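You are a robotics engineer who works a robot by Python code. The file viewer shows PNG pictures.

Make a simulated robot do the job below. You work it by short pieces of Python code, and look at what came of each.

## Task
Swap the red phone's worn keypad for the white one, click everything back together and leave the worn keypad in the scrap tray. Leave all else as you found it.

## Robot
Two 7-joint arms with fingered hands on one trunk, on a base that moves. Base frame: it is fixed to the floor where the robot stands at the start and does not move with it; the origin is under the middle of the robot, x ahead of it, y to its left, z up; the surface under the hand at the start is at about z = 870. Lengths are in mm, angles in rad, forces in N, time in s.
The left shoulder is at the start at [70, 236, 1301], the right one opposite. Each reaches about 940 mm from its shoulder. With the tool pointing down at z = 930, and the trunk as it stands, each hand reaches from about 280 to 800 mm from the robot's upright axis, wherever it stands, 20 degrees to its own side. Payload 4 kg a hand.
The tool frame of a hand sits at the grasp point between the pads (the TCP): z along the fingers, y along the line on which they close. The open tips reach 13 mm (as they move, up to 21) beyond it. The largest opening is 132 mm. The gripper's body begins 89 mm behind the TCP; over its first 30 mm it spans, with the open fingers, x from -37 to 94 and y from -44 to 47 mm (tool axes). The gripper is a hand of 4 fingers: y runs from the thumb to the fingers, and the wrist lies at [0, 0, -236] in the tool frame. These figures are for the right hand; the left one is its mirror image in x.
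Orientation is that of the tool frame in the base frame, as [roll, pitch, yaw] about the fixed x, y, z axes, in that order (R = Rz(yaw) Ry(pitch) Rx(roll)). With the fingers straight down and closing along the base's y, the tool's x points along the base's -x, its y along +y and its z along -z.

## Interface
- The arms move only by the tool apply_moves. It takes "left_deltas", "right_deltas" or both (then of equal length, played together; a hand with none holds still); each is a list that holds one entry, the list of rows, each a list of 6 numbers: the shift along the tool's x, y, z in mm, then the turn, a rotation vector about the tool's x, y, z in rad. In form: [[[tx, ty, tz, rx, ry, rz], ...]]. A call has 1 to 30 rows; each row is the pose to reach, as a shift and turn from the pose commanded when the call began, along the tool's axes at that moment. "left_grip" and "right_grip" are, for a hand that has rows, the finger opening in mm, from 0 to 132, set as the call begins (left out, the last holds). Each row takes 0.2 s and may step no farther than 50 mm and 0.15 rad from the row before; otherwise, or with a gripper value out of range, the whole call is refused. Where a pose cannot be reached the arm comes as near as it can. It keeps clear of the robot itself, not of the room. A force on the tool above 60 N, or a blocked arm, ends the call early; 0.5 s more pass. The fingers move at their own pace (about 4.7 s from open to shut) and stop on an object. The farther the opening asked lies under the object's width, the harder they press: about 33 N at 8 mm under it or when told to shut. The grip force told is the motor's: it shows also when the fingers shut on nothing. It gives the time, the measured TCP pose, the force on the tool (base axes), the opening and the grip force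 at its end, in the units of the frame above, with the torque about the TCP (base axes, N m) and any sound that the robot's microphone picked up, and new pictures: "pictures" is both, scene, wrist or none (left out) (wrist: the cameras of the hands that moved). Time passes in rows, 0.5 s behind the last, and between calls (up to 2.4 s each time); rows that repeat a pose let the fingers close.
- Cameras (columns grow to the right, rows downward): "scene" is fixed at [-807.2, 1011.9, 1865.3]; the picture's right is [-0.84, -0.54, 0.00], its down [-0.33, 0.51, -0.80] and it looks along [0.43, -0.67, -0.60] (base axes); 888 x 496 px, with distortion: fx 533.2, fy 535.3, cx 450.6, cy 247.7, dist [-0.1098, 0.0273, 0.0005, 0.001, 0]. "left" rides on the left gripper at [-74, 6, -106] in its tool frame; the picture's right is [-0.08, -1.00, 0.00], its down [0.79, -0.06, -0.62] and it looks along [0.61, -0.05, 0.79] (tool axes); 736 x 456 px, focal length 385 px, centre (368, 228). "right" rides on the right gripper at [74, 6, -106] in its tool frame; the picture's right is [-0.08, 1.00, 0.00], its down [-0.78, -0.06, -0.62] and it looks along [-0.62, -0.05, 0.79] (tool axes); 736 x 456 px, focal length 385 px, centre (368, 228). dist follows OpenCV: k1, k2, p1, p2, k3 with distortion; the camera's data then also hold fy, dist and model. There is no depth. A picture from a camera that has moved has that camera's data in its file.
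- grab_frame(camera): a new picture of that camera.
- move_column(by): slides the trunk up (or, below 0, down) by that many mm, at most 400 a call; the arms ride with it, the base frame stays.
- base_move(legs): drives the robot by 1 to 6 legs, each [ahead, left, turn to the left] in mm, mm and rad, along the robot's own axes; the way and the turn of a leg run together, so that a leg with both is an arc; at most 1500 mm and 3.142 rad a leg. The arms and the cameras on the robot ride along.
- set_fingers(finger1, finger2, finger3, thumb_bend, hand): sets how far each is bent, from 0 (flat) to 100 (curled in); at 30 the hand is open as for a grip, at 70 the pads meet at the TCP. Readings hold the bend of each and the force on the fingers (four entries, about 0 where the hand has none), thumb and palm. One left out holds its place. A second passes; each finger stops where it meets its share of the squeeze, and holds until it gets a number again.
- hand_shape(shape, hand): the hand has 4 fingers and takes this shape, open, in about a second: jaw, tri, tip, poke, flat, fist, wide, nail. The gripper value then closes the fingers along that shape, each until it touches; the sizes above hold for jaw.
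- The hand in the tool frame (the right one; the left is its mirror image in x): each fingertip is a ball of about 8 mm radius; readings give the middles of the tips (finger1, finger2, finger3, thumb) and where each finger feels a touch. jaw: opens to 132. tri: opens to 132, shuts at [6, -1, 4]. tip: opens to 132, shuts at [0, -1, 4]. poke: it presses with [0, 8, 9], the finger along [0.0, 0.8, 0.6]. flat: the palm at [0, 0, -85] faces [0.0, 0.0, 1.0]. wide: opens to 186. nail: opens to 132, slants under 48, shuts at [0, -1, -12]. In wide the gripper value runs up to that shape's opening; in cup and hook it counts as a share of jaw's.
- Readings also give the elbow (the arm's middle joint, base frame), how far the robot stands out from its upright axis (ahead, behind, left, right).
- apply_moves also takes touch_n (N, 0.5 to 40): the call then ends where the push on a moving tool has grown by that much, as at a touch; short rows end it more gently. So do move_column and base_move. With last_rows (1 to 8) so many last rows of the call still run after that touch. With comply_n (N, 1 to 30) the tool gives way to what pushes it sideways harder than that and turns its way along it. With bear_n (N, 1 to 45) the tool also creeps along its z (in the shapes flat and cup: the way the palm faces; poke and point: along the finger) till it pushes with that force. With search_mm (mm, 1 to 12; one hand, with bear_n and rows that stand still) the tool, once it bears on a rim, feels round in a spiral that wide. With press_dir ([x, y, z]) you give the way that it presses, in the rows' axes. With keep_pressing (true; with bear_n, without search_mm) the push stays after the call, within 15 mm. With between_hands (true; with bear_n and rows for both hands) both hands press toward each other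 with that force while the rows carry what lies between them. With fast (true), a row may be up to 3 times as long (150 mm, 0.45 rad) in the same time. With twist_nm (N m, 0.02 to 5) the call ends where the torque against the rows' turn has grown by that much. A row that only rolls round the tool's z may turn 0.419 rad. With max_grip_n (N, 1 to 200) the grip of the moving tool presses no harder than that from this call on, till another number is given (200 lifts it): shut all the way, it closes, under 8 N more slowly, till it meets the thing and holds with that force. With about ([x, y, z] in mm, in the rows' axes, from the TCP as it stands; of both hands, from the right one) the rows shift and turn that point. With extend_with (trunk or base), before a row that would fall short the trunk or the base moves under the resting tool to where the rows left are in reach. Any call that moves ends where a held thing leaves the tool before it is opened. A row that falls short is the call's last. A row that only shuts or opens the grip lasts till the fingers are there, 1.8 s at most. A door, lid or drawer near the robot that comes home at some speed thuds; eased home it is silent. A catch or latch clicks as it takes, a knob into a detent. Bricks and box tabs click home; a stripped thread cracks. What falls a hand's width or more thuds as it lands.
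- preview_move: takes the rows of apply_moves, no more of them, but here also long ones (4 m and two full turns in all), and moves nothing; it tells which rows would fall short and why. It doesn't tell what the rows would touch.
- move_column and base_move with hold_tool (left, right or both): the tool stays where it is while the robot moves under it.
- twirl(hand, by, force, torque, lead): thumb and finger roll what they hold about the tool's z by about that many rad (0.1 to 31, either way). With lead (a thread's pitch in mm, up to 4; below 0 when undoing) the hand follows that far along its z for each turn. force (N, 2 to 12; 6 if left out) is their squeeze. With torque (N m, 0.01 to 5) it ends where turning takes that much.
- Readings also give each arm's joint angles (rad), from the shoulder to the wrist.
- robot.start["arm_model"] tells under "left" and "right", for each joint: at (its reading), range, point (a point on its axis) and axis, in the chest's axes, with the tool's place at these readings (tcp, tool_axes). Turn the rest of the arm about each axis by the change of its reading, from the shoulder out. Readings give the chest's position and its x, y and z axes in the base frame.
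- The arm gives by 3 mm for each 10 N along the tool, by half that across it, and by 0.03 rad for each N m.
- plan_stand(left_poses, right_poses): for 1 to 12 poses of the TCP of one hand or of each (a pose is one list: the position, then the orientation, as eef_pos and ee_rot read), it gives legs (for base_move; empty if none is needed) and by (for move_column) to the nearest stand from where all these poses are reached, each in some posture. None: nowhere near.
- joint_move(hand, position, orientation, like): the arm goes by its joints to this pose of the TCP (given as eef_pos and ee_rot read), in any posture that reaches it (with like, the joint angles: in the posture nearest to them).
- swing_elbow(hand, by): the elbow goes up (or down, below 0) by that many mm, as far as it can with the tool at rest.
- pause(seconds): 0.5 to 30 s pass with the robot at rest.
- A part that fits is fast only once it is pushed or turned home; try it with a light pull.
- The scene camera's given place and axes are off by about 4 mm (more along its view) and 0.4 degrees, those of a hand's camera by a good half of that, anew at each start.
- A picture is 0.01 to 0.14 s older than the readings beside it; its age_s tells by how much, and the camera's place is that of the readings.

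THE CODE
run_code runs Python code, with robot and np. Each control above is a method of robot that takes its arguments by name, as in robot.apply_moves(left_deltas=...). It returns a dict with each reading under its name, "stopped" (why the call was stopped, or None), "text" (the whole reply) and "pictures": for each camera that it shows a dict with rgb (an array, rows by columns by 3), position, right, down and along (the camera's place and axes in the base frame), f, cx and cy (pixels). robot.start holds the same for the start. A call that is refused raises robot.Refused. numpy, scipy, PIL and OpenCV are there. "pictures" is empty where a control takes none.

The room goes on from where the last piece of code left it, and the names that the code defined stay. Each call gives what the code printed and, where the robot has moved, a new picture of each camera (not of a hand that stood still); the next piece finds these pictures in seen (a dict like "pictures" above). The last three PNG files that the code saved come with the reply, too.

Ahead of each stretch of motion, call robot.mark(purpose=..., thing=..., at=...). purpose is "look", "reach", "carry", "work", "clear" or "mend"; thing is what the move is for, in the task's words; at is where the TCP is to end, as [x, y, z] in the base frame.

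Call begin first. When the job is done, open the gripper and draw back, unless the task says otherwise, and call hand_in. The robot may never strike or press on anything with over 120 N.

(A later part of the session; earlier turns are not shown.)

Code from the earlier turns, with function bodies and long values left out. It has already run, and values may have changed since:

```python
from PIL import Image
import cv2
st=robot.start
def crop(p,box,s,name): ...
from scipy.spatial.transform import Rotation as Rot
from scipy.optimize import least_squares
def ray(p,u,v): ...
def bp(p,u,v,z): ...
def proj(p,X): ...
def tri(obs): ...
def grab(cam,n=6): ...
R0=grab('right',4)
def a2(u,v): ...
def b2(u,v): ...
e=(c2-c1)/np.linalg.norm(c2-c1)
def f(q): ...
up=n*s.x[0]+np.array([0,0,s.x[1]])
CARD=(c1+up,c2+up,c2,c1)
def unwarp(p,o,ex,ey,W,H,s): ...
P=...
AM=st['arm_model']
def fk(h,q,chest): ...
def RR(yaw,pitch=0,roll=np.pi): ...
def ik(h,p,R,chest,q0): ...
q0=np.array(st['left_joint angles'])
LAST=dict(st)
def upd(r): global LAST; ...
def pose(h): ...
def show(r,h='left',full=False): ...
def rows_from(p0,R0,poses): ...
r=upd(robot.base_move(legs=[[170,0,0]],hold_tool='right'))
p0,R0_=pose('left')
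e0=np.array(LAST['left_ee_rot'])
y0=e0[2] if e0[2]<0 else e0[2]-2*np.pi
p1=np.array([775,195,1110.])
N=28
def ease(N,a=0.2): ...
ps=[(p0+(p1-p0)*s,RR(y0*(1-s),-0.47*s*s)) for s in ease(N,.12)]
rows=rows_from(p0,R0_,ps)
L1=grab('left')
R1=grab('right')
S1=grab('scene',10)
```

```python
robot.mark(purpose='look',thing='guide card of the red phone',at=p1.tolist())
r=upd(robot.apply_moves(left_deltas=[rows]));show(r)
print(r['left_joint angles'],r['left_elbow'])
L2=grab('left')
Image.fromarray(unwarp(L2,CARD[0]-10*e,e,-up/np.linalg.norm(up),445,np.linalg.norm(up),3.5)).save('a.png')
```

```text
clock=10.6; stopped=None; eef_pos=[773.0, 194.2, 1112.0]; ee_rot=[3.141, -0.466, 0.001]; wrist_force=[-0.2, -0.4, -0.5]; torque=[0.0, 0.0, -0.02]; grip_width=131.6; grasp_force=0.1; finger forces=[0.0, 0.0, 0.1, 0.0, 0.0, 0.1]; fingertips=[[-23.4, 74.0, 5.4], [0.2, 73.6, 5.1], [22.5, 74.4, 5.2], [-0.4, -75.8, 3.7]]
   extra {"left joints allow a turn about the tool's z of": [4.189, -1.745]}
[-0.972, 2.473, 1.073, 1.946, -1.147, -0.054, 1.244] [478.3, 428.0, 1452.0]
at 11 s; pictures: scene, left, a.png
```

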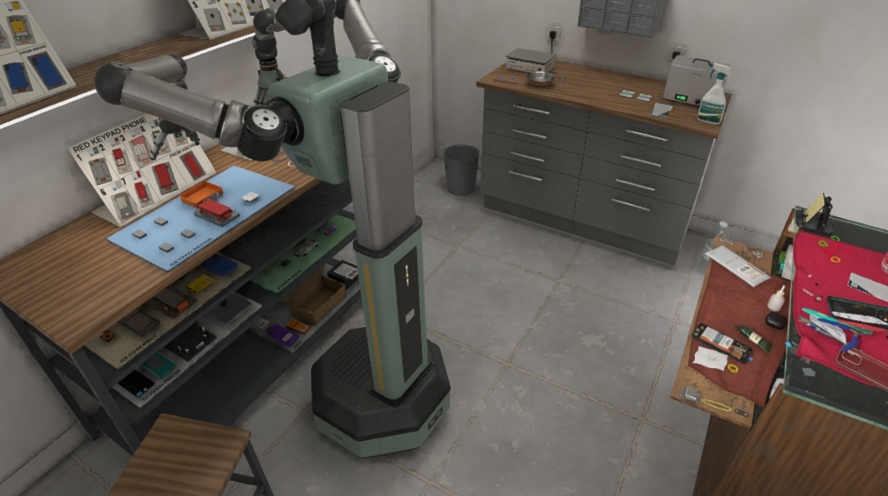

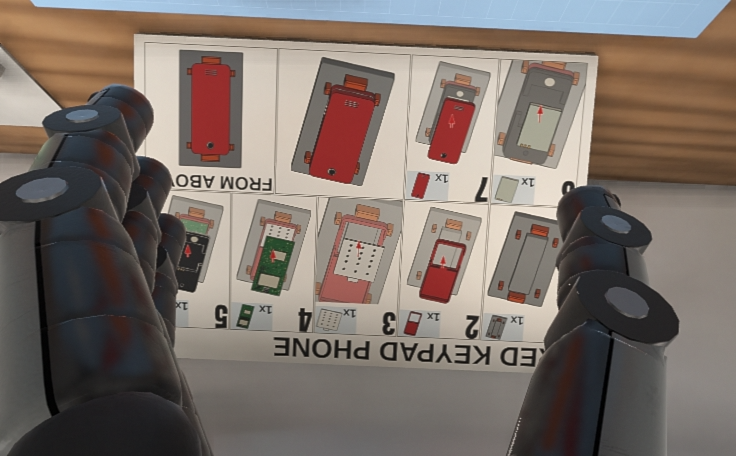

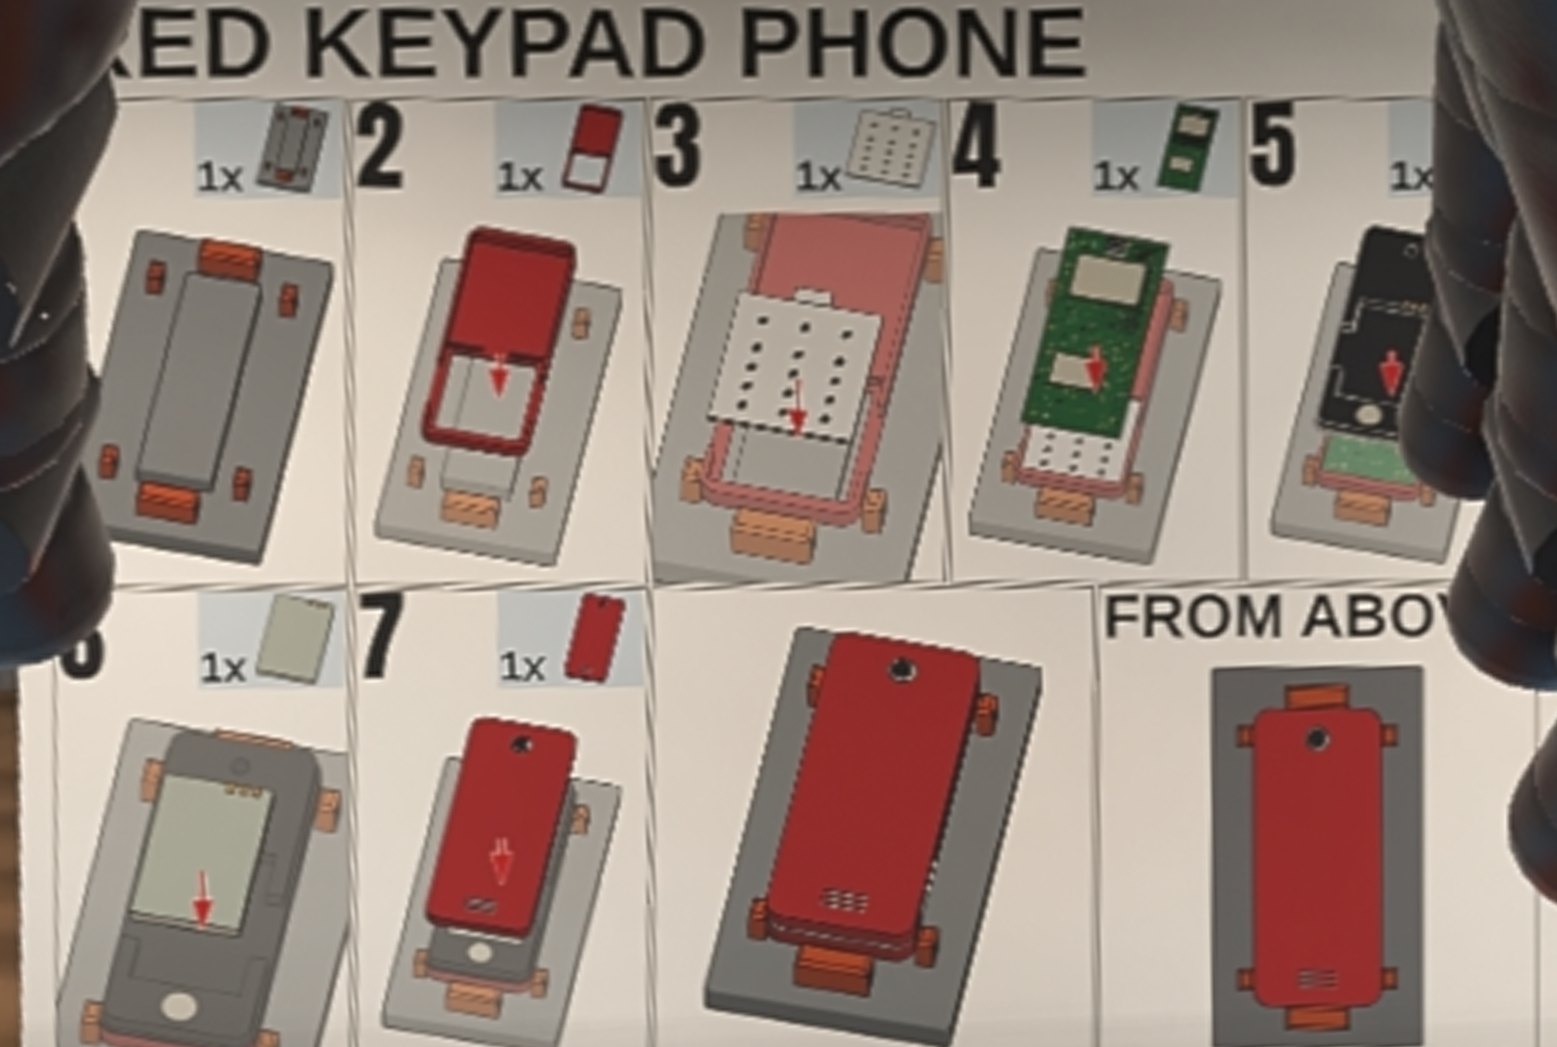

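```python
dn=-up/np.linalg.norm(up)
Image.fromarray(unwarp(L2,CARD[0]+90*e+55*dn,e,dn,170,115,8)).save('a.png')
Image.fromarray(np.hstack([unwarp(L2,CARD[0]+260*e+55*dn,e,dn,145,115,7),unwarp(L2,CARD[0]+0*e+195*dn,e,dn,95,115,7)])).save('b.png')
def l1(u,v): return 520+u/6-.5,v/6-.5
print('plate far right',tri([(L1,*l1(866,82)),(R0,536+978/6-.5,558/6-.5)]))
print('kp far right',tri([(L1,*l1(1279,561)),(R0,536+292/6-.5,121/6-.5)]))
print('kp far left',tri([(L1,*l1(1030,549)),(R0,536+648/6-.5,71/6-.5)]))
for n_,(u,v) in dict(a=(400,65),b=(866,82),c=(133,856),d=(510,868)).items(): print(n_,bp(L1,*l1(u,v),880))
for z in(900,905,910):
  print(z,[bp(L1,*l1(u,v),z) for u,v in [(642,283),(425,800),(420,500),(675,550),(660,207),(420,850)]])
```

```text
plate far right (array([726.24, 144.92, 891.71]), [2.53, 2.53])
kp far right (array([656.68,  24.92, 893.23]), [1.92, 1.92])
kp far left (array([654.73,  71.5 , 891.82]), [2.08, 2.08])
a [723.79 216.38 880.  ]
b [727.35 135.81 880.  ]
c [578.16 210.1  880.  ]
d [581.47 130.15 880.  ]
900 [array([697.29, 171.21, 900.  ]), array([602.93, 167.53, 900.  ]), array([659.01, 193.45, 900.  ]), array([653.82, 142.85, 900.  ]), array([708.97, 174.  , 900.  ]), array([592.55, 163.93, 900.  ])]
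905 [array([698.19, 174.41, 905.  ]), array([604.95, 170.77, 905.  ]), array([660.36, 196.4 , 905.  ]), array([655.23, 146.39, 905.  ]), array([709.74, 177.18, 905.  ]), array([594.69, 167.22, 905.  ])]
910 [array([699.1 , 177.62, 910.  ]), array([606.96, 174.02, 910.  ]), array([661.72, 199.34, 910.  ]), array([656.65, 149.93, 910.  ]), array([710.51, 180.35, 910.  ]), array([596.83, 170.51, 910.  ])]
at 11 s; pictures: a.png, b.png
```

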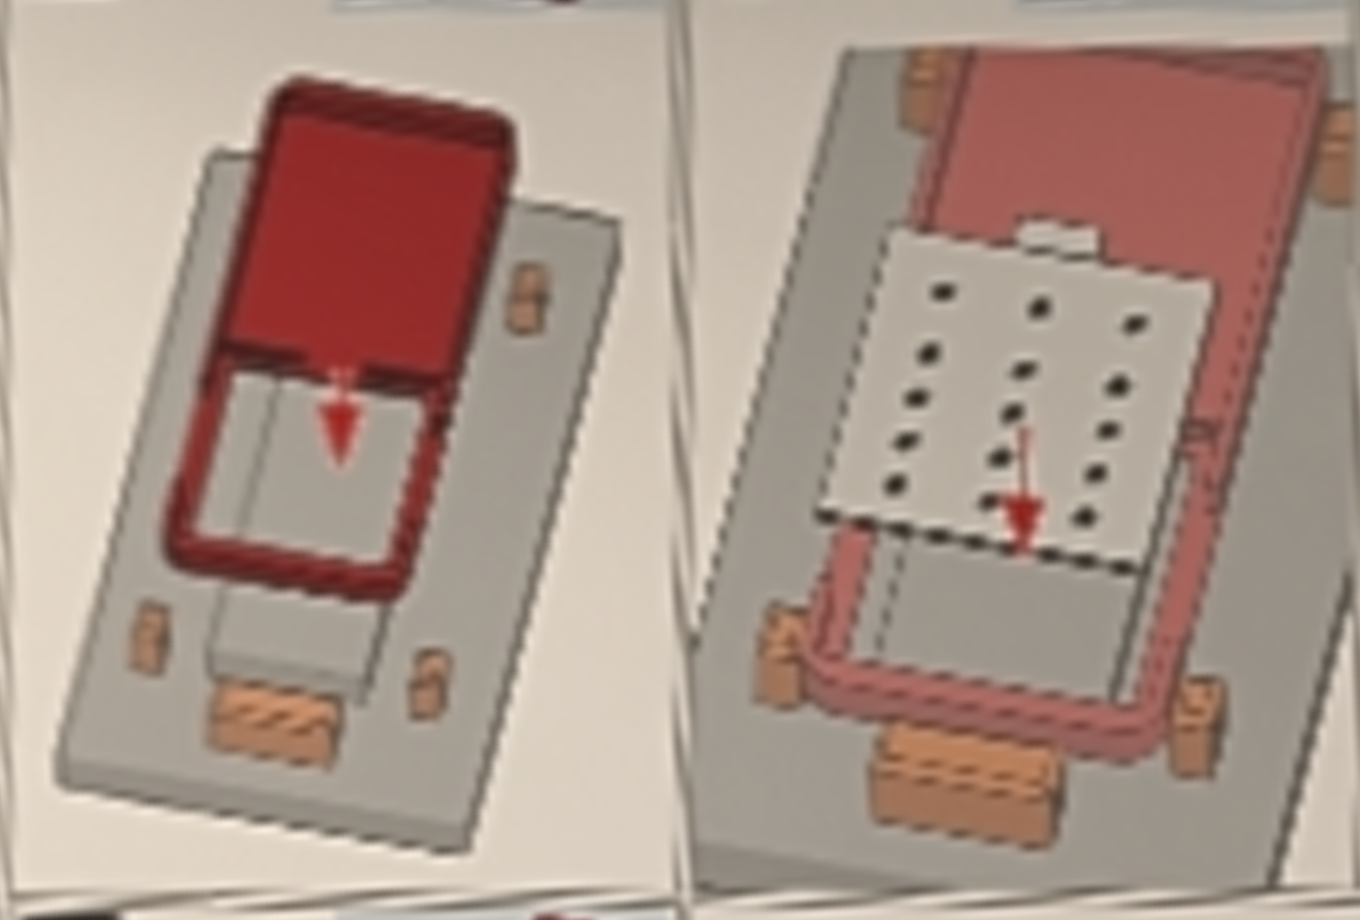

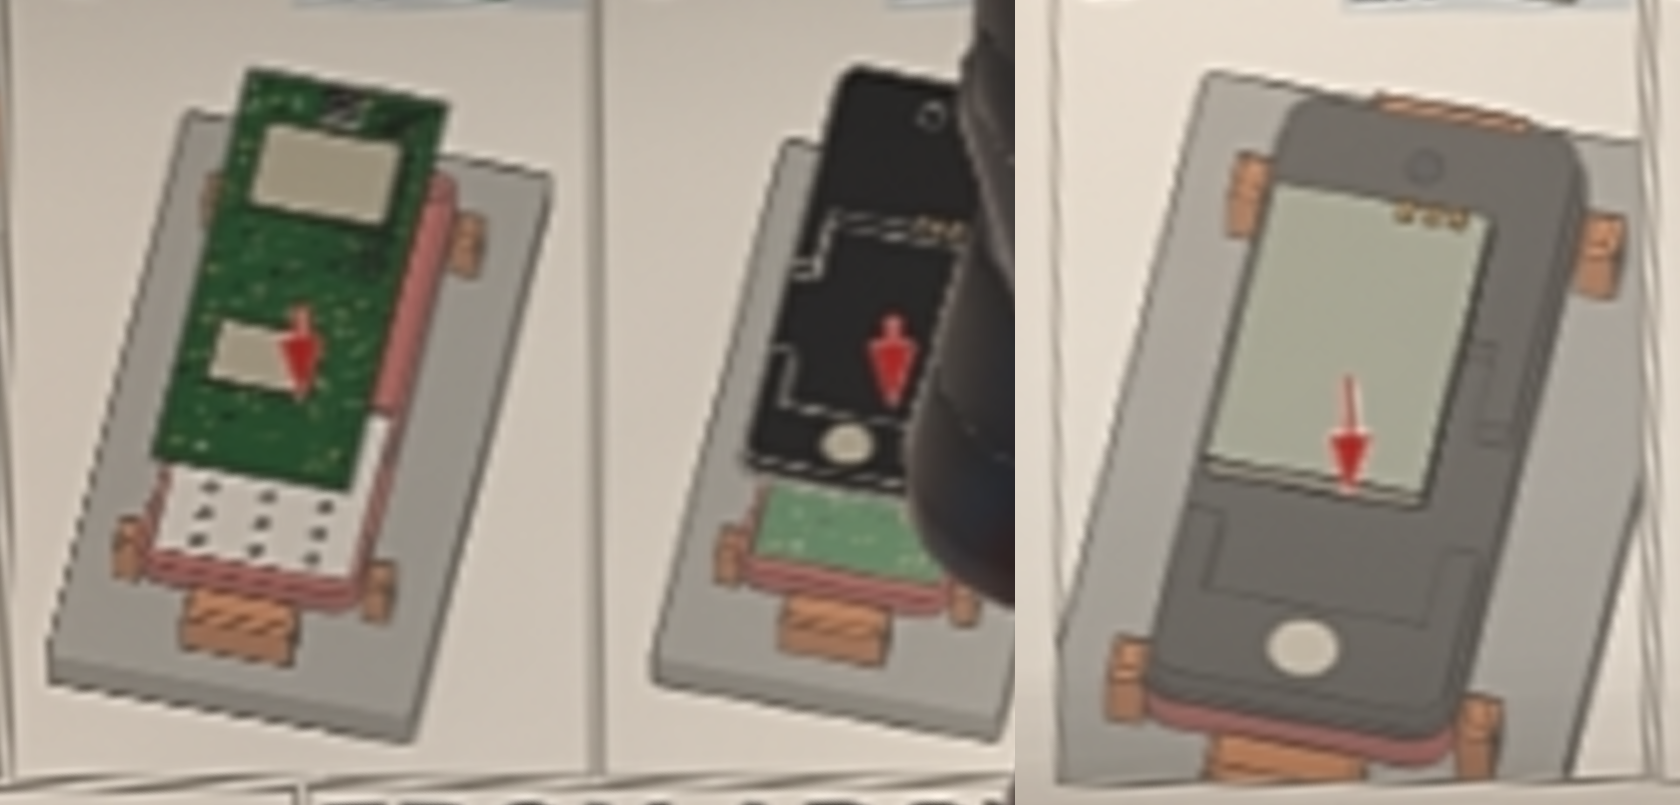

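```python
def camR(p): return np.stack([p['right'],p['down'],p['along']],1)
# nominal camera mount from the start readings
MNT={}
for h in('left','right'):
    p=st['pictures'][h];Rt=Rot.from_euler('xyz',st[h+'_ee_rot']).as_matrix()
    MNT[h]=(Rt.T@(p['position']-np.array(st[h+'_eef_pos'])),Rt.T@camR(p))
    print(h,MNT[h][0],np.round(MNT[h][1],4).tolist())
Rt=camR(L2)@MNT['left'][1].T;print(L2['position']-Rt@MNT['left'][0],Rot.from_matrix(Rt).as_euler('xyz').round(4).tolist())
CMD={'left':(p1.copy(),RR(0,-0.47)),'right':pose('right')}
from scipy.spatial.transform import Slerp
def path(p0,R0,way,R1,v=30,w=0.12,nmin=2,rad=25,a=.25):
    pts=[np.array(p0,float)]+[np.array(x,float) for x in way]
    D=[pts[0]]
    for i in range(1,len(pts)-1):
        A,B,C=pts[i-1],pts[i],pts[i+1]
        la,lc=np.linalg.norm(A-B),np.linalg.norm(C-B)
        if min(la,lc)<1e-6: continue
        s=B+(A-B)/la*min(rad,la*.5);t=B+(C-B)/lc*min(rad,lc*.5)
        for u in np.linspace(0,1,12): D.append((1-u)**2*s+2*u*(1-u)*B+u*u*t)
    D.append(pts[-1]);D=np.array(D)
    c=np.r_[0,np.cumsum(np.linalg.norm(np.diff(D,axis=0),axis=1)+1e-9)]
    ang=np.linalg.norm(Rot.from_matrix(R0.T@R1).as_rotvec())
    N=int(min(30,max(nmin,np.ceil(c[-1]/v/.8),np.ceil(ang/w/.8))))
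    sl=Slerp([0,1],Rot.from_matrix([R0,R1]))
    return [(np.array([np.interp(s*c[-1],c,D[:,k]) for k in range(3)]),sl(min(1,s)).as_matrix()) for s in ease(N,a)]
def go(way,R=None,h='left',grip=None,v=30,w=.12,nmin=2,hold=0,rad=25,quiet=False,**kw):
    p0,R0=CMD[h];R=R0 if R is None else R
    if np.ndim(way)==1: way=[way]
    ps=path(p0,R0,way,R,v,w,nmin,rad);ps+=[ps[-1]]*hold
    a={h+'_deltas':[rows_from(p0,R0,ps[:30])]}
    if grip is not None:a[h+'_grip']=grip
    r=upd(robot.apply_moves(**a,**kw))
    if r['stopped'] or 'bear_n' in kw or 'comply_n' in kw: CMD[h]=pose(h)
    else: CMD[h]=ps[-1]
    if not quiet: show(r,h); print('   cmd',CMD[h][0])
    return r
robot.mark(purpose='reach',thing="red phone's back cover",at=[622,178,990])
r=go([622,178,990],RR(0.035),grip=80)
L3=grab('left');print(r['left_joint angles'],r['chest position'])
crop(L3,(230,0,530,260),4.5,'a.png')
```

```text
left [ -73.      5.08 -105.29] [[-0.077, 0.785, 0.6146], [-0.997, -0.0625, -0.0451], [0.003, -0.6163, 0.7875]]
right [  72.91    5.99 -105.36] [[-0.0779, -0.7839, -0.616], [0.9969, -0.0612, -0.0483], [0.0001, -0.6178, 0.7863]]
[ 770.95  192.38 1112.51] [-3.1404, -0.4666, 0.0007]
clock=12.9; stopped=None; eef_pos=[620.5, 174.5, 989.9]; ee_rot=[-3.141, 0.002, 0.033]; wrist_force=[0.7, -0.5, 0.1]; torque=[0.0, -0.03, -0.03]; grip_width=79.6; grasp_force=0.0; finger forces=[0.0, 0.1, 0.0, 0.1, 0.0, 0.1]; fingertips=[[-22.7, 46.7, 5.0], [-0.3, 47.3, 4.4], [23.4, 47.0, 4.8], [0.0, -49.2, 3.7]]
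   extra {"left joints allow a turn about the tool's z of": [4.363, -1.571]}
   cmd [622. 178. 990.]
[-1.096, 2.529, 0.974, 2.094, -1.115, 0.182, 1.442] [167.6, -0.7, 1300.5]
at 13 s; pictures: scene, left, a.png
```

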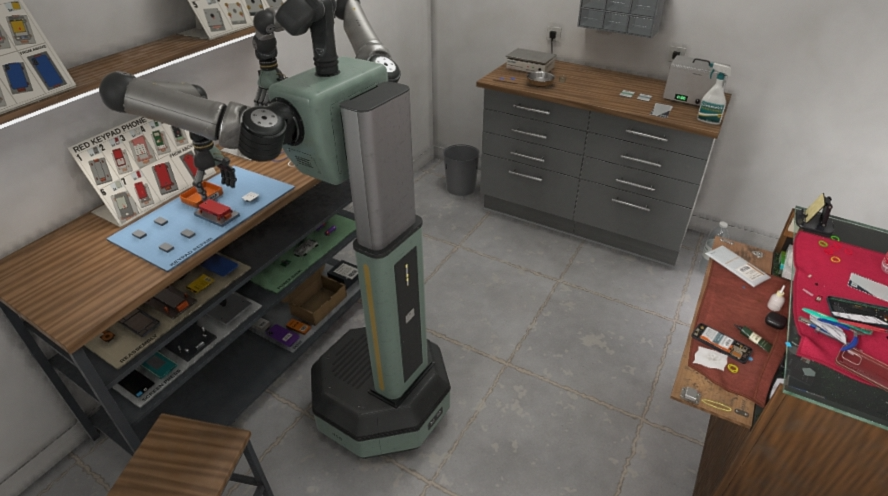

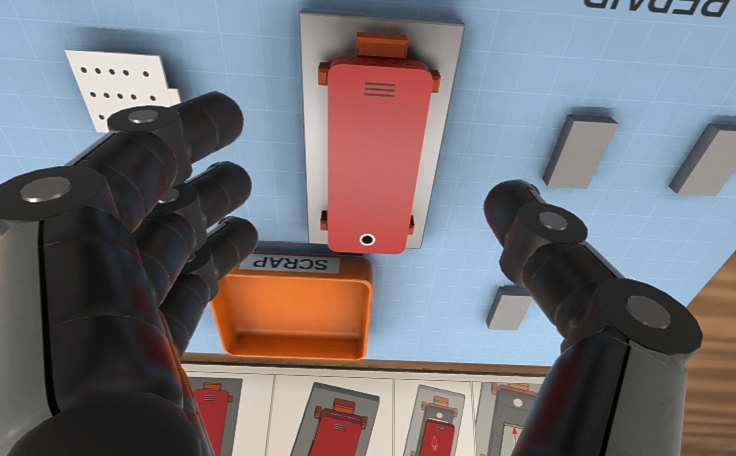

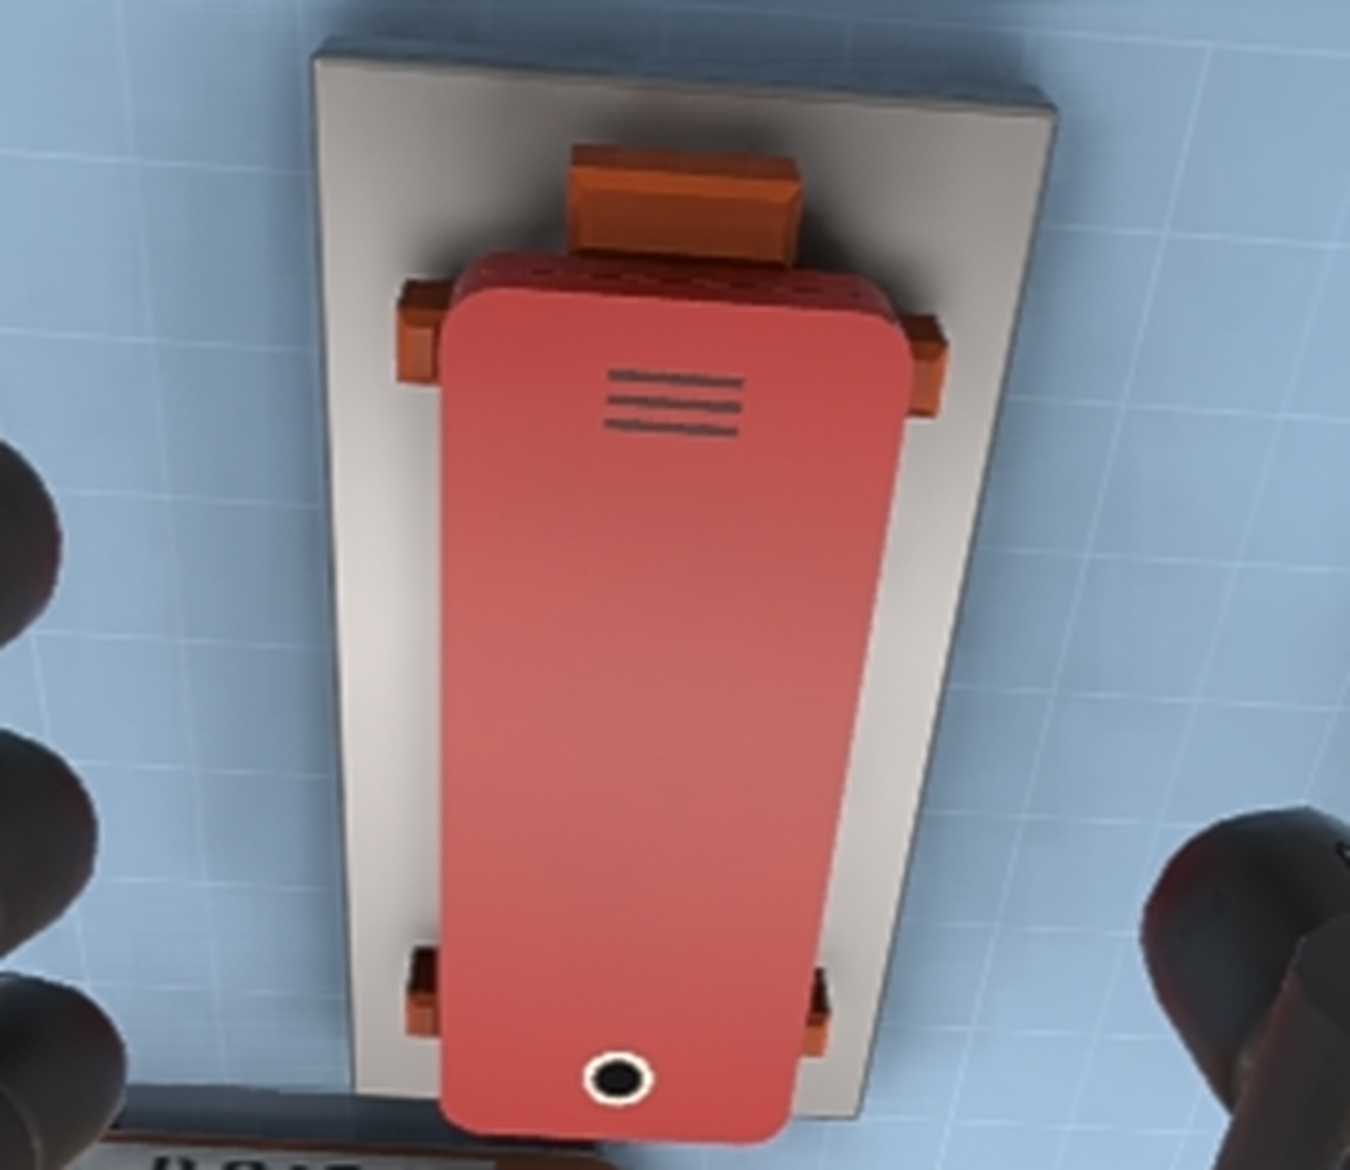

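```python
def tcp_from_cam(p,h='left'):
    Rt=camR(p)@MNT[h][1].T;return p['position']-Rt@MNT[h][0],Rot.from_matrix(Rt).as_euler('xyz').round(4).tolist()
for p in (L1,L2,L3,seen['left']): print(tcp_from_cam(p),p['position'])
g=robot.grab_frame(camera='left');print(g['text'],g.keys())
def l3(u,v): return 230+u/4.5-.5,v/4.5-.5
for n_,a,b in [('plate far left',(400,65),(860,1116)),('plate far right',(866,82),(355,1093)),('plate near left',(133,856),(1057,113)),('lens',(642,283),(618,1078)),('grille',(425,800),(674,404))]:
    print(n_,tri([(L1,*l1(*a)),(L3,*l3(*b))]))
print('pfr R0-L3',tri([(L3,*l3(355,1093)),(R0,536+978/6-.5,558/6-.5)]))
im=cv2.resize(L3['rgb'],None,fx=2,fy=2,interpolation=cv2.INTER_CUBIC)
p,Rt=pose('left')
for t in LAST['left_fingertips']:
    X=p+Rt@np.array(t);q=proj(L3,X)[0];d=(X-L3['position'])@L3['along']
    cv2.circle(im,(int(q[0]*2+1),int(q[1]*2+1)),int(2*8*385/d),(0,255,0),1)
Image.fromarray(im).save('a.png')
```

```text
(array([ 701.42,  438.81, 1220.85]), [-3.137, -0.0017, 3.1407]) [ 774.6  444.3 1326. ]
(array([ 770.95,  192.38, 1112.51]), [-3.1404, -0.4666, 0.0007]) [ 658.4  187.1 1173.7]
(array([618.21, 174.19, 991.98]), [-3.1398, -0.001, 0.0316]) [ 545.3  166.6 1097.2]
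(array([618.21, 174.19, 991.98]), [-3.1398, -0.001, 0.0316]) [ 545.3  166.6 1097.2]
taken dict_keys(['stopped', 'text', 'taken', 'pictures'])
plate far left (array([723.59, 222.35, 888.19]), [1.99, 1.99])
plate far right (array([727.63, 142.3 , 887.41]), [1.25, 1.25])
plate near left (array([579.73, 215.73, 887.97]), [2.42, 2.42])
lens (array([698.94, 181.16, 913.13]), [1.54, 1.54])
grille (array([606.81, 177.07, 912.4 ]), [1.82, 1.82])
pfr R0-L3 (array([722.72, 144.09, 892.75]), [0.63, 0.63])
at 13 s; pictures: a.png
```

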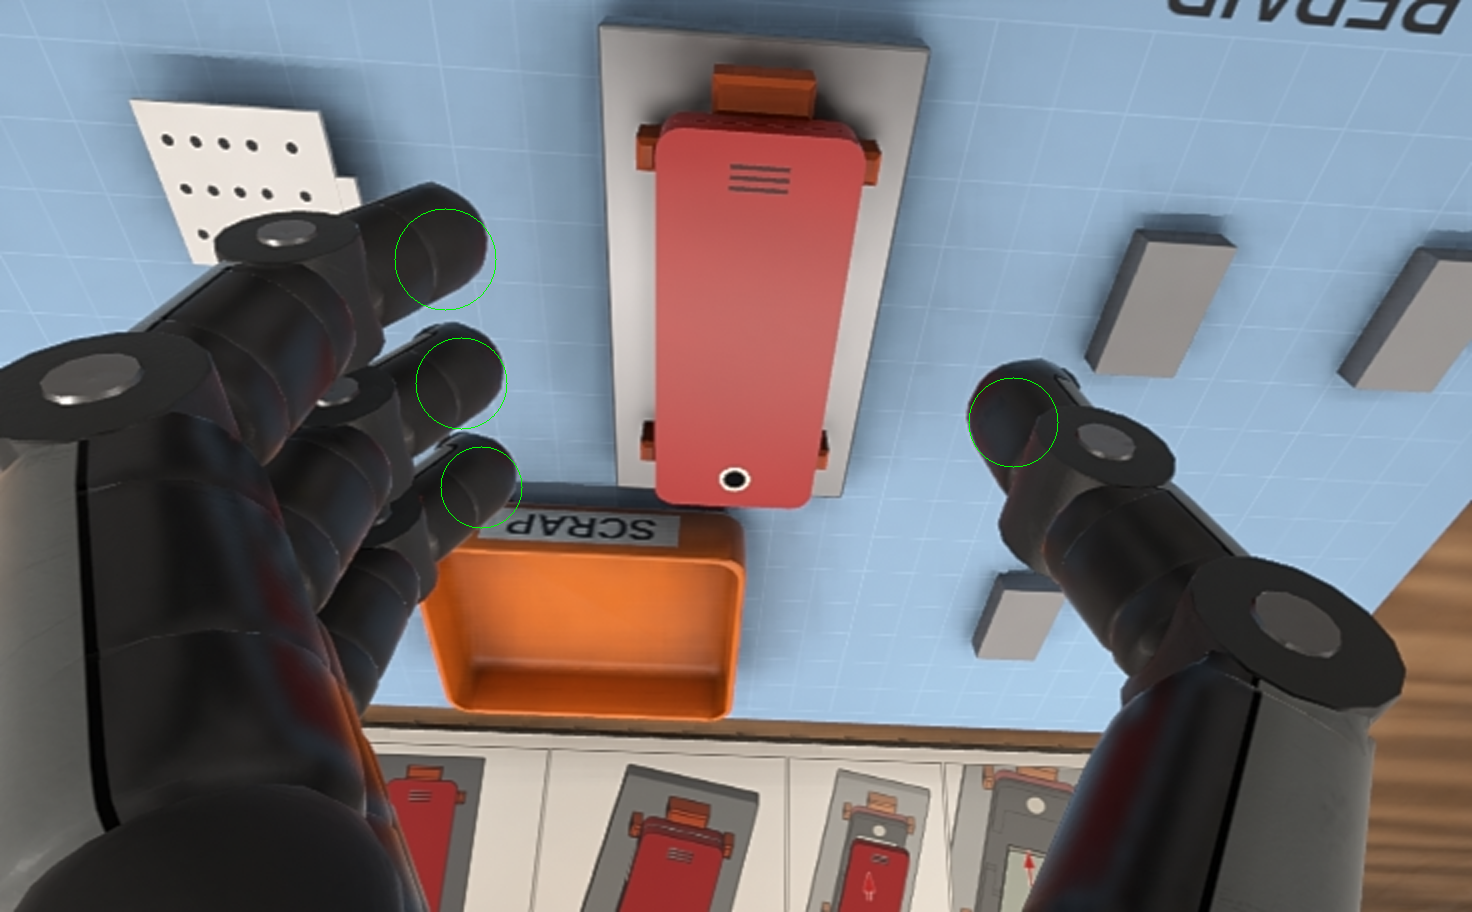

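```python
def top(p,x0,x1,y0,y1,z,s,name=None,grid=None):
    # picture: up=+x, left=+y
    im=unwarp(p,np.array([x1,y1,z],float),np.array([0,-1.,0]),np.array([-1.,0,0]),y1-y0,x1-x0,s).copy()
    if grid:
        for x in np.arange(np.ceil(x0/grid)*grid,x1,grid):
            v=int(round((x1-x)*s));cv2.line(im,(0,v),(12,v),(255,255,0),1);cv2.putText(im,str(int(x)),(14,v+4),0,.4,(255,255,0),1)
        for y in np.arange(np.ceil(y0/grid)*grid,y1,grid):
            u=int(round((y1-y)*s));cv2.line(im,(u,0),(u,12),(255,255,0),1);cv2.putText(im,str(int(y)),(u-10,24),0,.4,(255,255,0),1)
    if name: Image.fromarray(im).save(name)
    return im
def enh(im):
    g=im.astype(np.float32).mean(2);d=cv2.GaussianBlur(g,(0,0),1)-cv2.GaussianBlur(g,(0,0),5)
    return np.clip(im*.5+40+d[...,None]*20,0,255).astype(np.uint8)
Image.fromarray(enh(top(L3,540,900,-20,440,872,3,grid=20))).save('a.png')
Image.fromarray(enh(top(L1,540,900,-20,440,872,3,grid=20))).save('b.png')
```

```text
at 13 s; pictures: a.png, b.png
```

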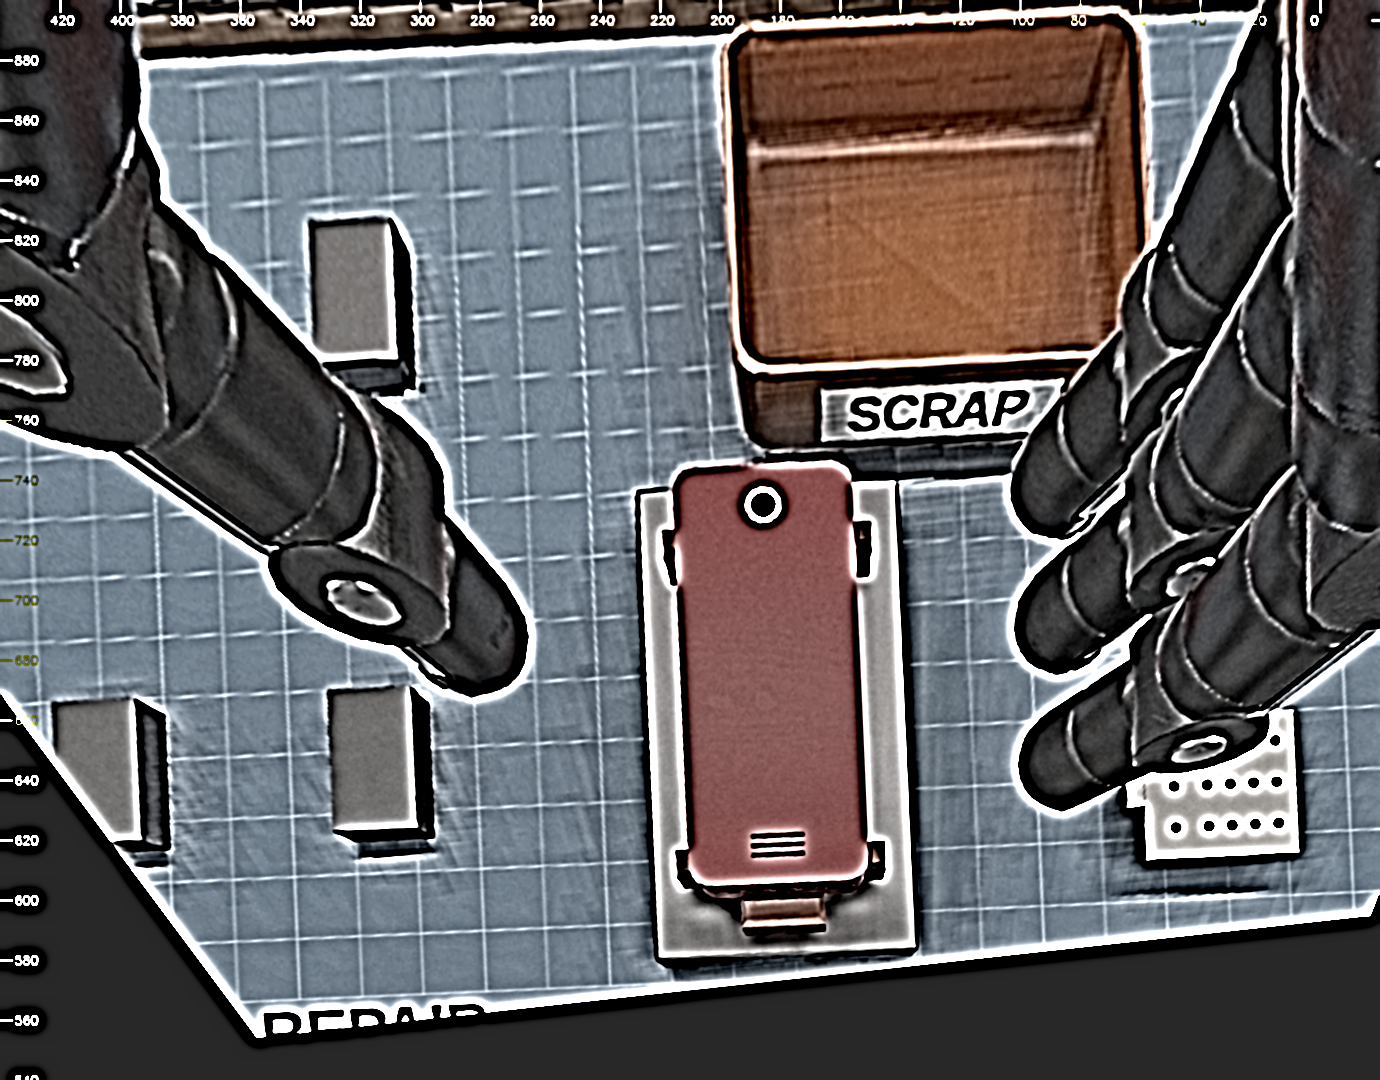

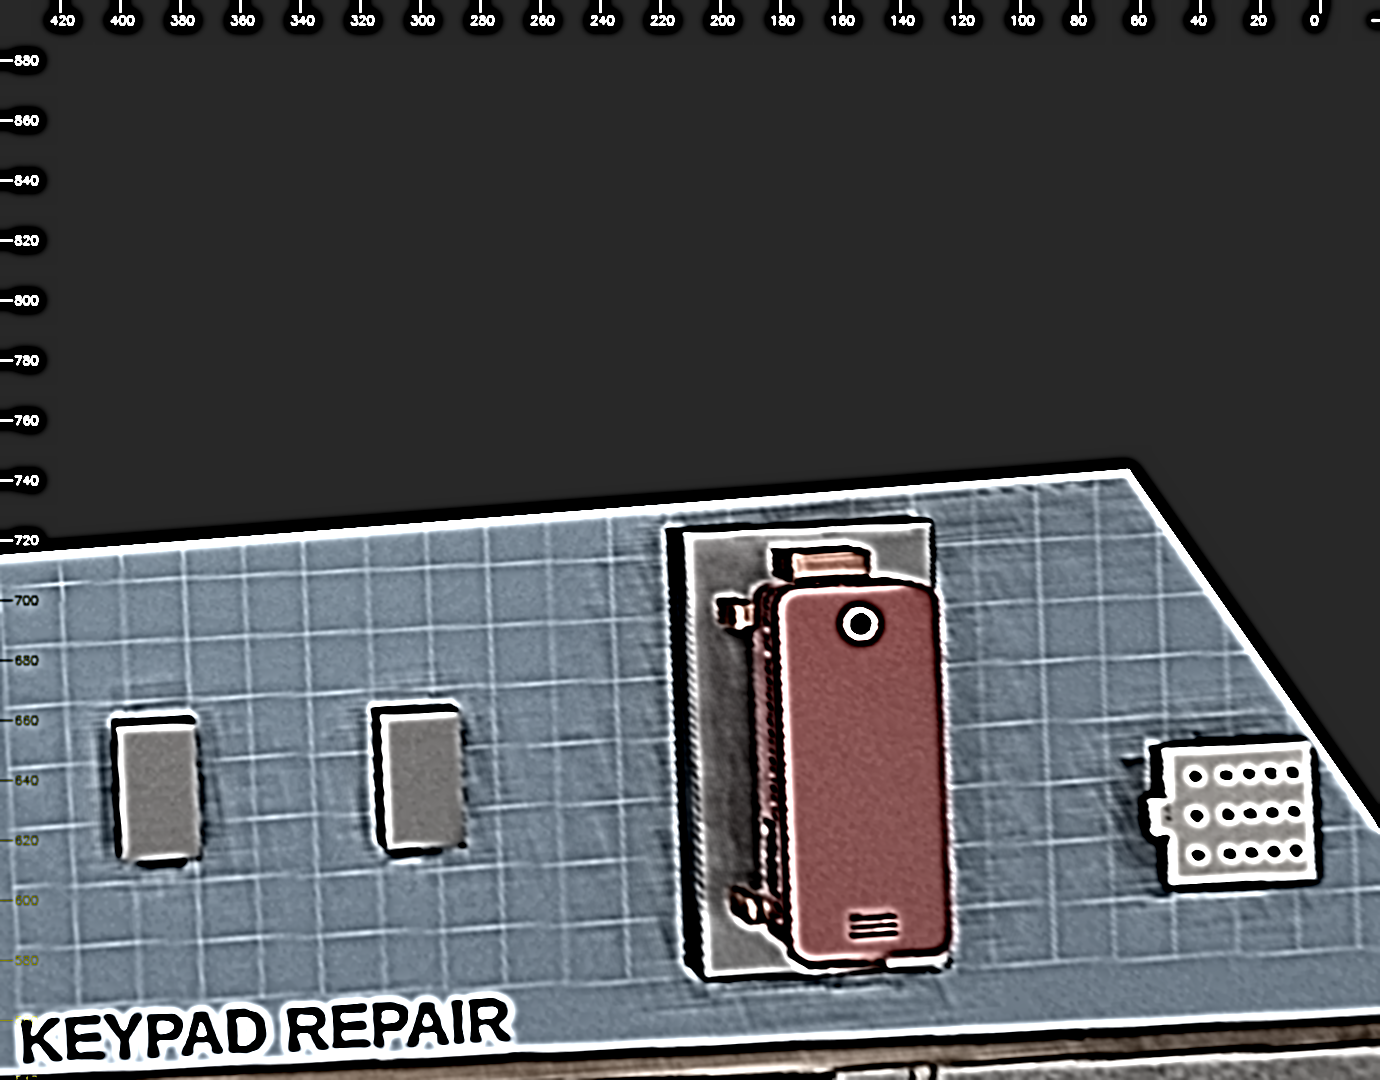

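```python
from scipy.ndimage import map_coordinates as mc
qa=proj(L3,[591.7,237.7,872])[0];qb=proj(L1,[590,230.7,872])[0]
G0,_=tri([(L3,*qa),(L1,*qb)]);print(G0,_)
YAW=0.043;RW=Rot.from_euler('z',YAW).as_matrix()
GOFF=np.array([-60.,60.,0])   # W coords of that crossing
OW=G0-RW@GOFF;print(OW)
def toW(p):
    q=dict(p);q['position']=RW.T@(p['position']-OW)
    Rm=Rot.from_matrix(RW.T@camR(p)).as_matrix();q['right'],q['down'],q['along']=Rm.T
    return q
def pert(p,x):
    q=dict(p);q['position']=p['position']+x[:3];Rm=Rot.from_rotvec(x[3:6]).as_matrix()@camR(p);q['right'],q['down'],q['along']=Rm.T
    return q
def gridpts():
    Pp=[];T=[]
    xs=GOFF[0]+20*np.arange(-1,15);ys=GOFF[1]+20*np.arange(-16,11)
    for x in xs:
        for y in ys:
            for d in(4,8,12,16):
                Pp.append([x+d,y,0]);T.append([1,0,0]);Pp.append([x,y+d,0]);T.append([0,1,0])
    return np.array(Pp,float),np.array(T,float)
GP,GT=gridpts()
def matmask(rgb):
    f=rgb.astype(float);m=(f[...,2]>f[...,0]*1.18)&(f[...,2]>90)&(f[...,1]>f[...,0]*1.08)
    return cv2.erode(m.astype(np.uint8),np.ones((9,9),np.uint8))>0
def gridobs(p,rng):
    g=p['rgb'].astype(float)@np.array([.5,.35,.15]);m=matmask(p['rgb'])
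    ok=(GP-p['position'])@p['along']>30;X=GP[ok];T=GT[ok]
    q=proj(p,X);ok=(q[:,0]>5)&(q[:,0]<730)&(q[:,1]>5)&(q[:,1]<450);X,T,q=X[ok],T[ok],q[ok]
    ok=m[q[:,1].astype(int),q[:,0].astype(int)];X,T,q=X[ok],T[ok],q[ok]
    t=proj(p,X+T)-q;nn=np.stack([-t[:,1],t[:,0]],1);nn/=np.linalg.norm(nn,axis=1)[:,None]
    ds=np.arange(-rng-2,rng+2.01,.25);al=np.linspace(-2,2,9)
    S=q[:,None,None,:]+ds[None,:,None,None]*nn[:,None,None,:]+al[None,None,:,None]*t[:,None,None,:]
    pr=mc(g,[S[...,1],S[...,0]],order=3,mode='nearest').mean(2)
    rd=pr[:,8:-8]-.5*(pr[:,:-16]+pr[:,16:]);rd2=pr[:,8:-8]-np.maximum(pr[:,:-16],pr[:,16:]);d=ds[8:-8]
    k=rd.argmax(1);i=np.arange(len(k));ok=(rd2[i,k]>1.2)&(k>0)&(k<len(d)-1)
    k=np.clip(k,1,len(d)-2);a,b,c=rd[i,k-1],rd[i,k],rd[i,k+1];off=d[k]+.25*.5*(a-c)/(a-2*b+c-1e-9)
    return X[ok],(q+off[:,None]*nn)[ok],nn[ok]
def fitgrid(p,rngs=(7,4,2,1.5),verbose=True,extra=None):
    for rg in rngs:
        X,q,nn=gridobs(p,rg)
        if extra is not None:
            X2,q2,n2=extra(p,rg);X=np.vstack([X,X2]);q=np.vstack([q,q2]);nn=np.vstack([nn,n2])
        f=lambda x:((proj(pert(p,x),X)-q)*nn).sum(1)
        s=least_squares(f,np.zeros(6),loss='cauchy',f_scale=max(.25,rg/6),x_scale=[1,1,1,.004,.004,.004]);p=pert(p,s.x)
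    if verbose: print('fit n',len(X),'med',np.median(abs(s.fun)).round(3),'inl',(abs(s.fun)<.5).mean().round(2))
    return p
def loc(p,**k):
    w=toW(p);w['cx']=367.5;w['cy']=227.5;f=fitgrid(w,**k)
    Rt=camR(w)
    print('   dpos W',f['position']-w['position'],'cam axes',Rt.T@(f['position']-w['position']),'drot cam mrad',1000*Rot.from_matrix(Rt.T@camR(f)).as_rotvec())
    return f
W1=loc(L1,rngs=(5,3,2,1.5));W3=loc(L3);WR0=loc(R0);WR1=loc(R1)
for n_,a,b in [('plate far left',(400,65),(860,1116)),('plate far right',(866,82),(355,1093)),('plate near left',(133,856),(1057,113)),('lens',(642,283),(618,1078)),('grille',(425,800),(674,404))]:
    print(n_,tri([(W1,*l1(*a)),(W3,*l3(*b))]))
print('pfr R0-L3',tri([(W3,*l3(355,1093)),(WR0,536+978/6-.5,558/6-.5)]))
# intrinsics check
X,q,nn=gridobs(W3,1.5)
def f(x):
    w=pert(W3,x);w['f']=W3['f']+x[6];w['dist']=[x[7],0,0,0,0];return ((proj(w,X)-q)*nn).sum(1)
s=least_squares(f,np.zeros(8),loss='cauchy',f_scale=.25);print(s.x.round(4).tolist(),np.median(abs(s.fun)))
```

```text
[591.51 234.7  878.59] [1.47, 1.47]
[654.03 177.34 878.59]
fit n 727 med 0.184 inl 0.94
   dpos W [ 3.85 -2.42 -0.86] cam axes [ 2.54 -3.5  -1.65] drot cam mrad [-13.58  -7.1   -0.8 ]
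fit n 926 med 0.181 inl 0.84
   dpos W [-0.43 -0.19 -1.74] cam axes [-0.15 -1.43  1.1 ] drot cam mrad [-7.64 -3.58  1.08]
fit n 716 med 0.141 inl 0.99
   dpos W [-6.11 -0.71  4.28] cam axes [-1.45 -2.07 -7.05] drot cam mrad [ -9.   -10.69  -0.18]
fit n 721 med 0.131 inl 0.99
   dpos W [-5.58  0.4   3.86] cam axes [-0.29 -2.03 -6.48] drot cam mrad [-10.15 -10.79  -0.93]
plate far left (array([69.42, 41.83, 11.93]), [0.32, 0.32])
plate far right (array([ 69.51, -37.15,  11.76]), [0.26, 0.26])
plate near left (array([-73.45,  41.45,  12.55]), [0.35, 0.35])
lens (array([43.07,  2.12, 36.69]), [0.23, 0.23])
grille (array([-48.45,   2.16,  36.9 ]), [0.39, 0.39])
pfr R0-L3 (array([ 68.49, -37.14,  13.22]), [0.03, 0.03])
[-4.0623, -0.9543, 3.2266, 0.0025, -0.0048, 0.0021, 8.5454, -0.0001] 0.1466897506896466
at 13 s; pictures: none, as the robot has not moved
```

```python
for nm,Wp in(('W1',W1),('W3',W3),('WR0',WR0),('WR1',WR1)):
  for free in([6],[6,7],[8]):
    w=Wp
    for it in range(3):
        X,q,nn=gridobs(w,1.5)
        def mk(y):
            x=np.zeros(9);x[:6]=y[:6];x[free]=y[6:]
            w=pert(Wp,x);w['f']=Wp['f']+x[6];w['dist']=[x[7],0,0,0,0];w['fy']=w['f']*(1+x[8]);return w
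        s=least_squares(lambda y:((proj(mk(y),X)-q)*nn).sum(1),np.zeros(6+len(free)),loss='cauchy',f_scale=.4,x_scale='jac');w=mk(s.x)
    cov=np.linalg.inv(s.jac.T@s.jac)*.25**2
    print(nm,free,s.x.round(4).tolist(),np.sqrt(np.diag(cov))[6:].round(4).tolist(),np.median(abs(s.fun)).round(3))
X,q,nn=gridobs(W3,1.5);res=((proj(W3,X)-q)*nn).sum(1)
im=cv2.resize(W3['rgb'],None,fx=2,fy=2)
for a,b,c in zip(q,nn,res):
    cv2.line(im,tuple((a*2).astype(int)),tuple((a*2-b*c*20).astype(int)),(255,0,0),1);cv2.circle(im,tuple((a*2).astype(int)),1,(0,0,0),-1)
Image.fromarray(im).save('a.png')
```

```text
W1 [6] [5.0723, 2.3154, 5.6658, -0.0047, -0.0005, 0.0019, 8.5059] [0.6794] 0.159
W1 [6, 7] [4.5462, 1.4326, 4.2259, -0.0032, 0.0007, 0.0008, 7.0169, -0.0018] [0.9665, 0.0008] 0.157
W1 [8] [-10.5601, 1.8353, 2.0114, -0.0042, -0.0179, 0.0019, -0.0137] [0.001] 0.16
W3 [6] [-4.9387, -1.0976, 3.8988, 0.0028, -0.0058, 0.0024, 10.1959] [0.312] 0.159
W3 [6, 7] [-4.929, -1.0829, 3.8515, 0.0028, -0.0059, 0.0024, 10.2076, -0.0004] [0.3152, 0.0004] 0.158
W3 [8] [4.1304, -0.5254, 1.7409, 0.0015, 0.0148, 0.0024, -0.0162] [0.0005] 0.16
WR0 [6] [-5.0156, -1.8856, 2.021, 0.0072, -0.0049, 0.0021, 7.0774] [1.0369] 0.146
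WR0 [6, 7] [-4.9935, -1.8364, 2.0539, 0.007, -0.0048, 0.0021, 7.0448, 0.0001] [1.3392, 0.0013] 0.146
WR0 [8] [5.6006, -3.2359, -0.4706, 0.009, 0.0095, 0.0021, -0.0114] [0.0016] 0.145
WR1 [6] [-4.2203, -1.4413, 1.6635, 0.0056, -0.0042, 0.0017, 5.8057] [1.0413] 0.137
WR1 [6, 7] [-4.1482, -1.406, 1.467, 0.0056, -0.0044, 0.0016, 5.6275, -0.0003] [1.3071, 0.0013] 0.136
WR1 [8] [4.5311, -2.5608, -0.3507, 0.0071, 0.0077, 0.0017, -0.0094] [0.0016] 0.137
at 13 s; pictures: a.png
```

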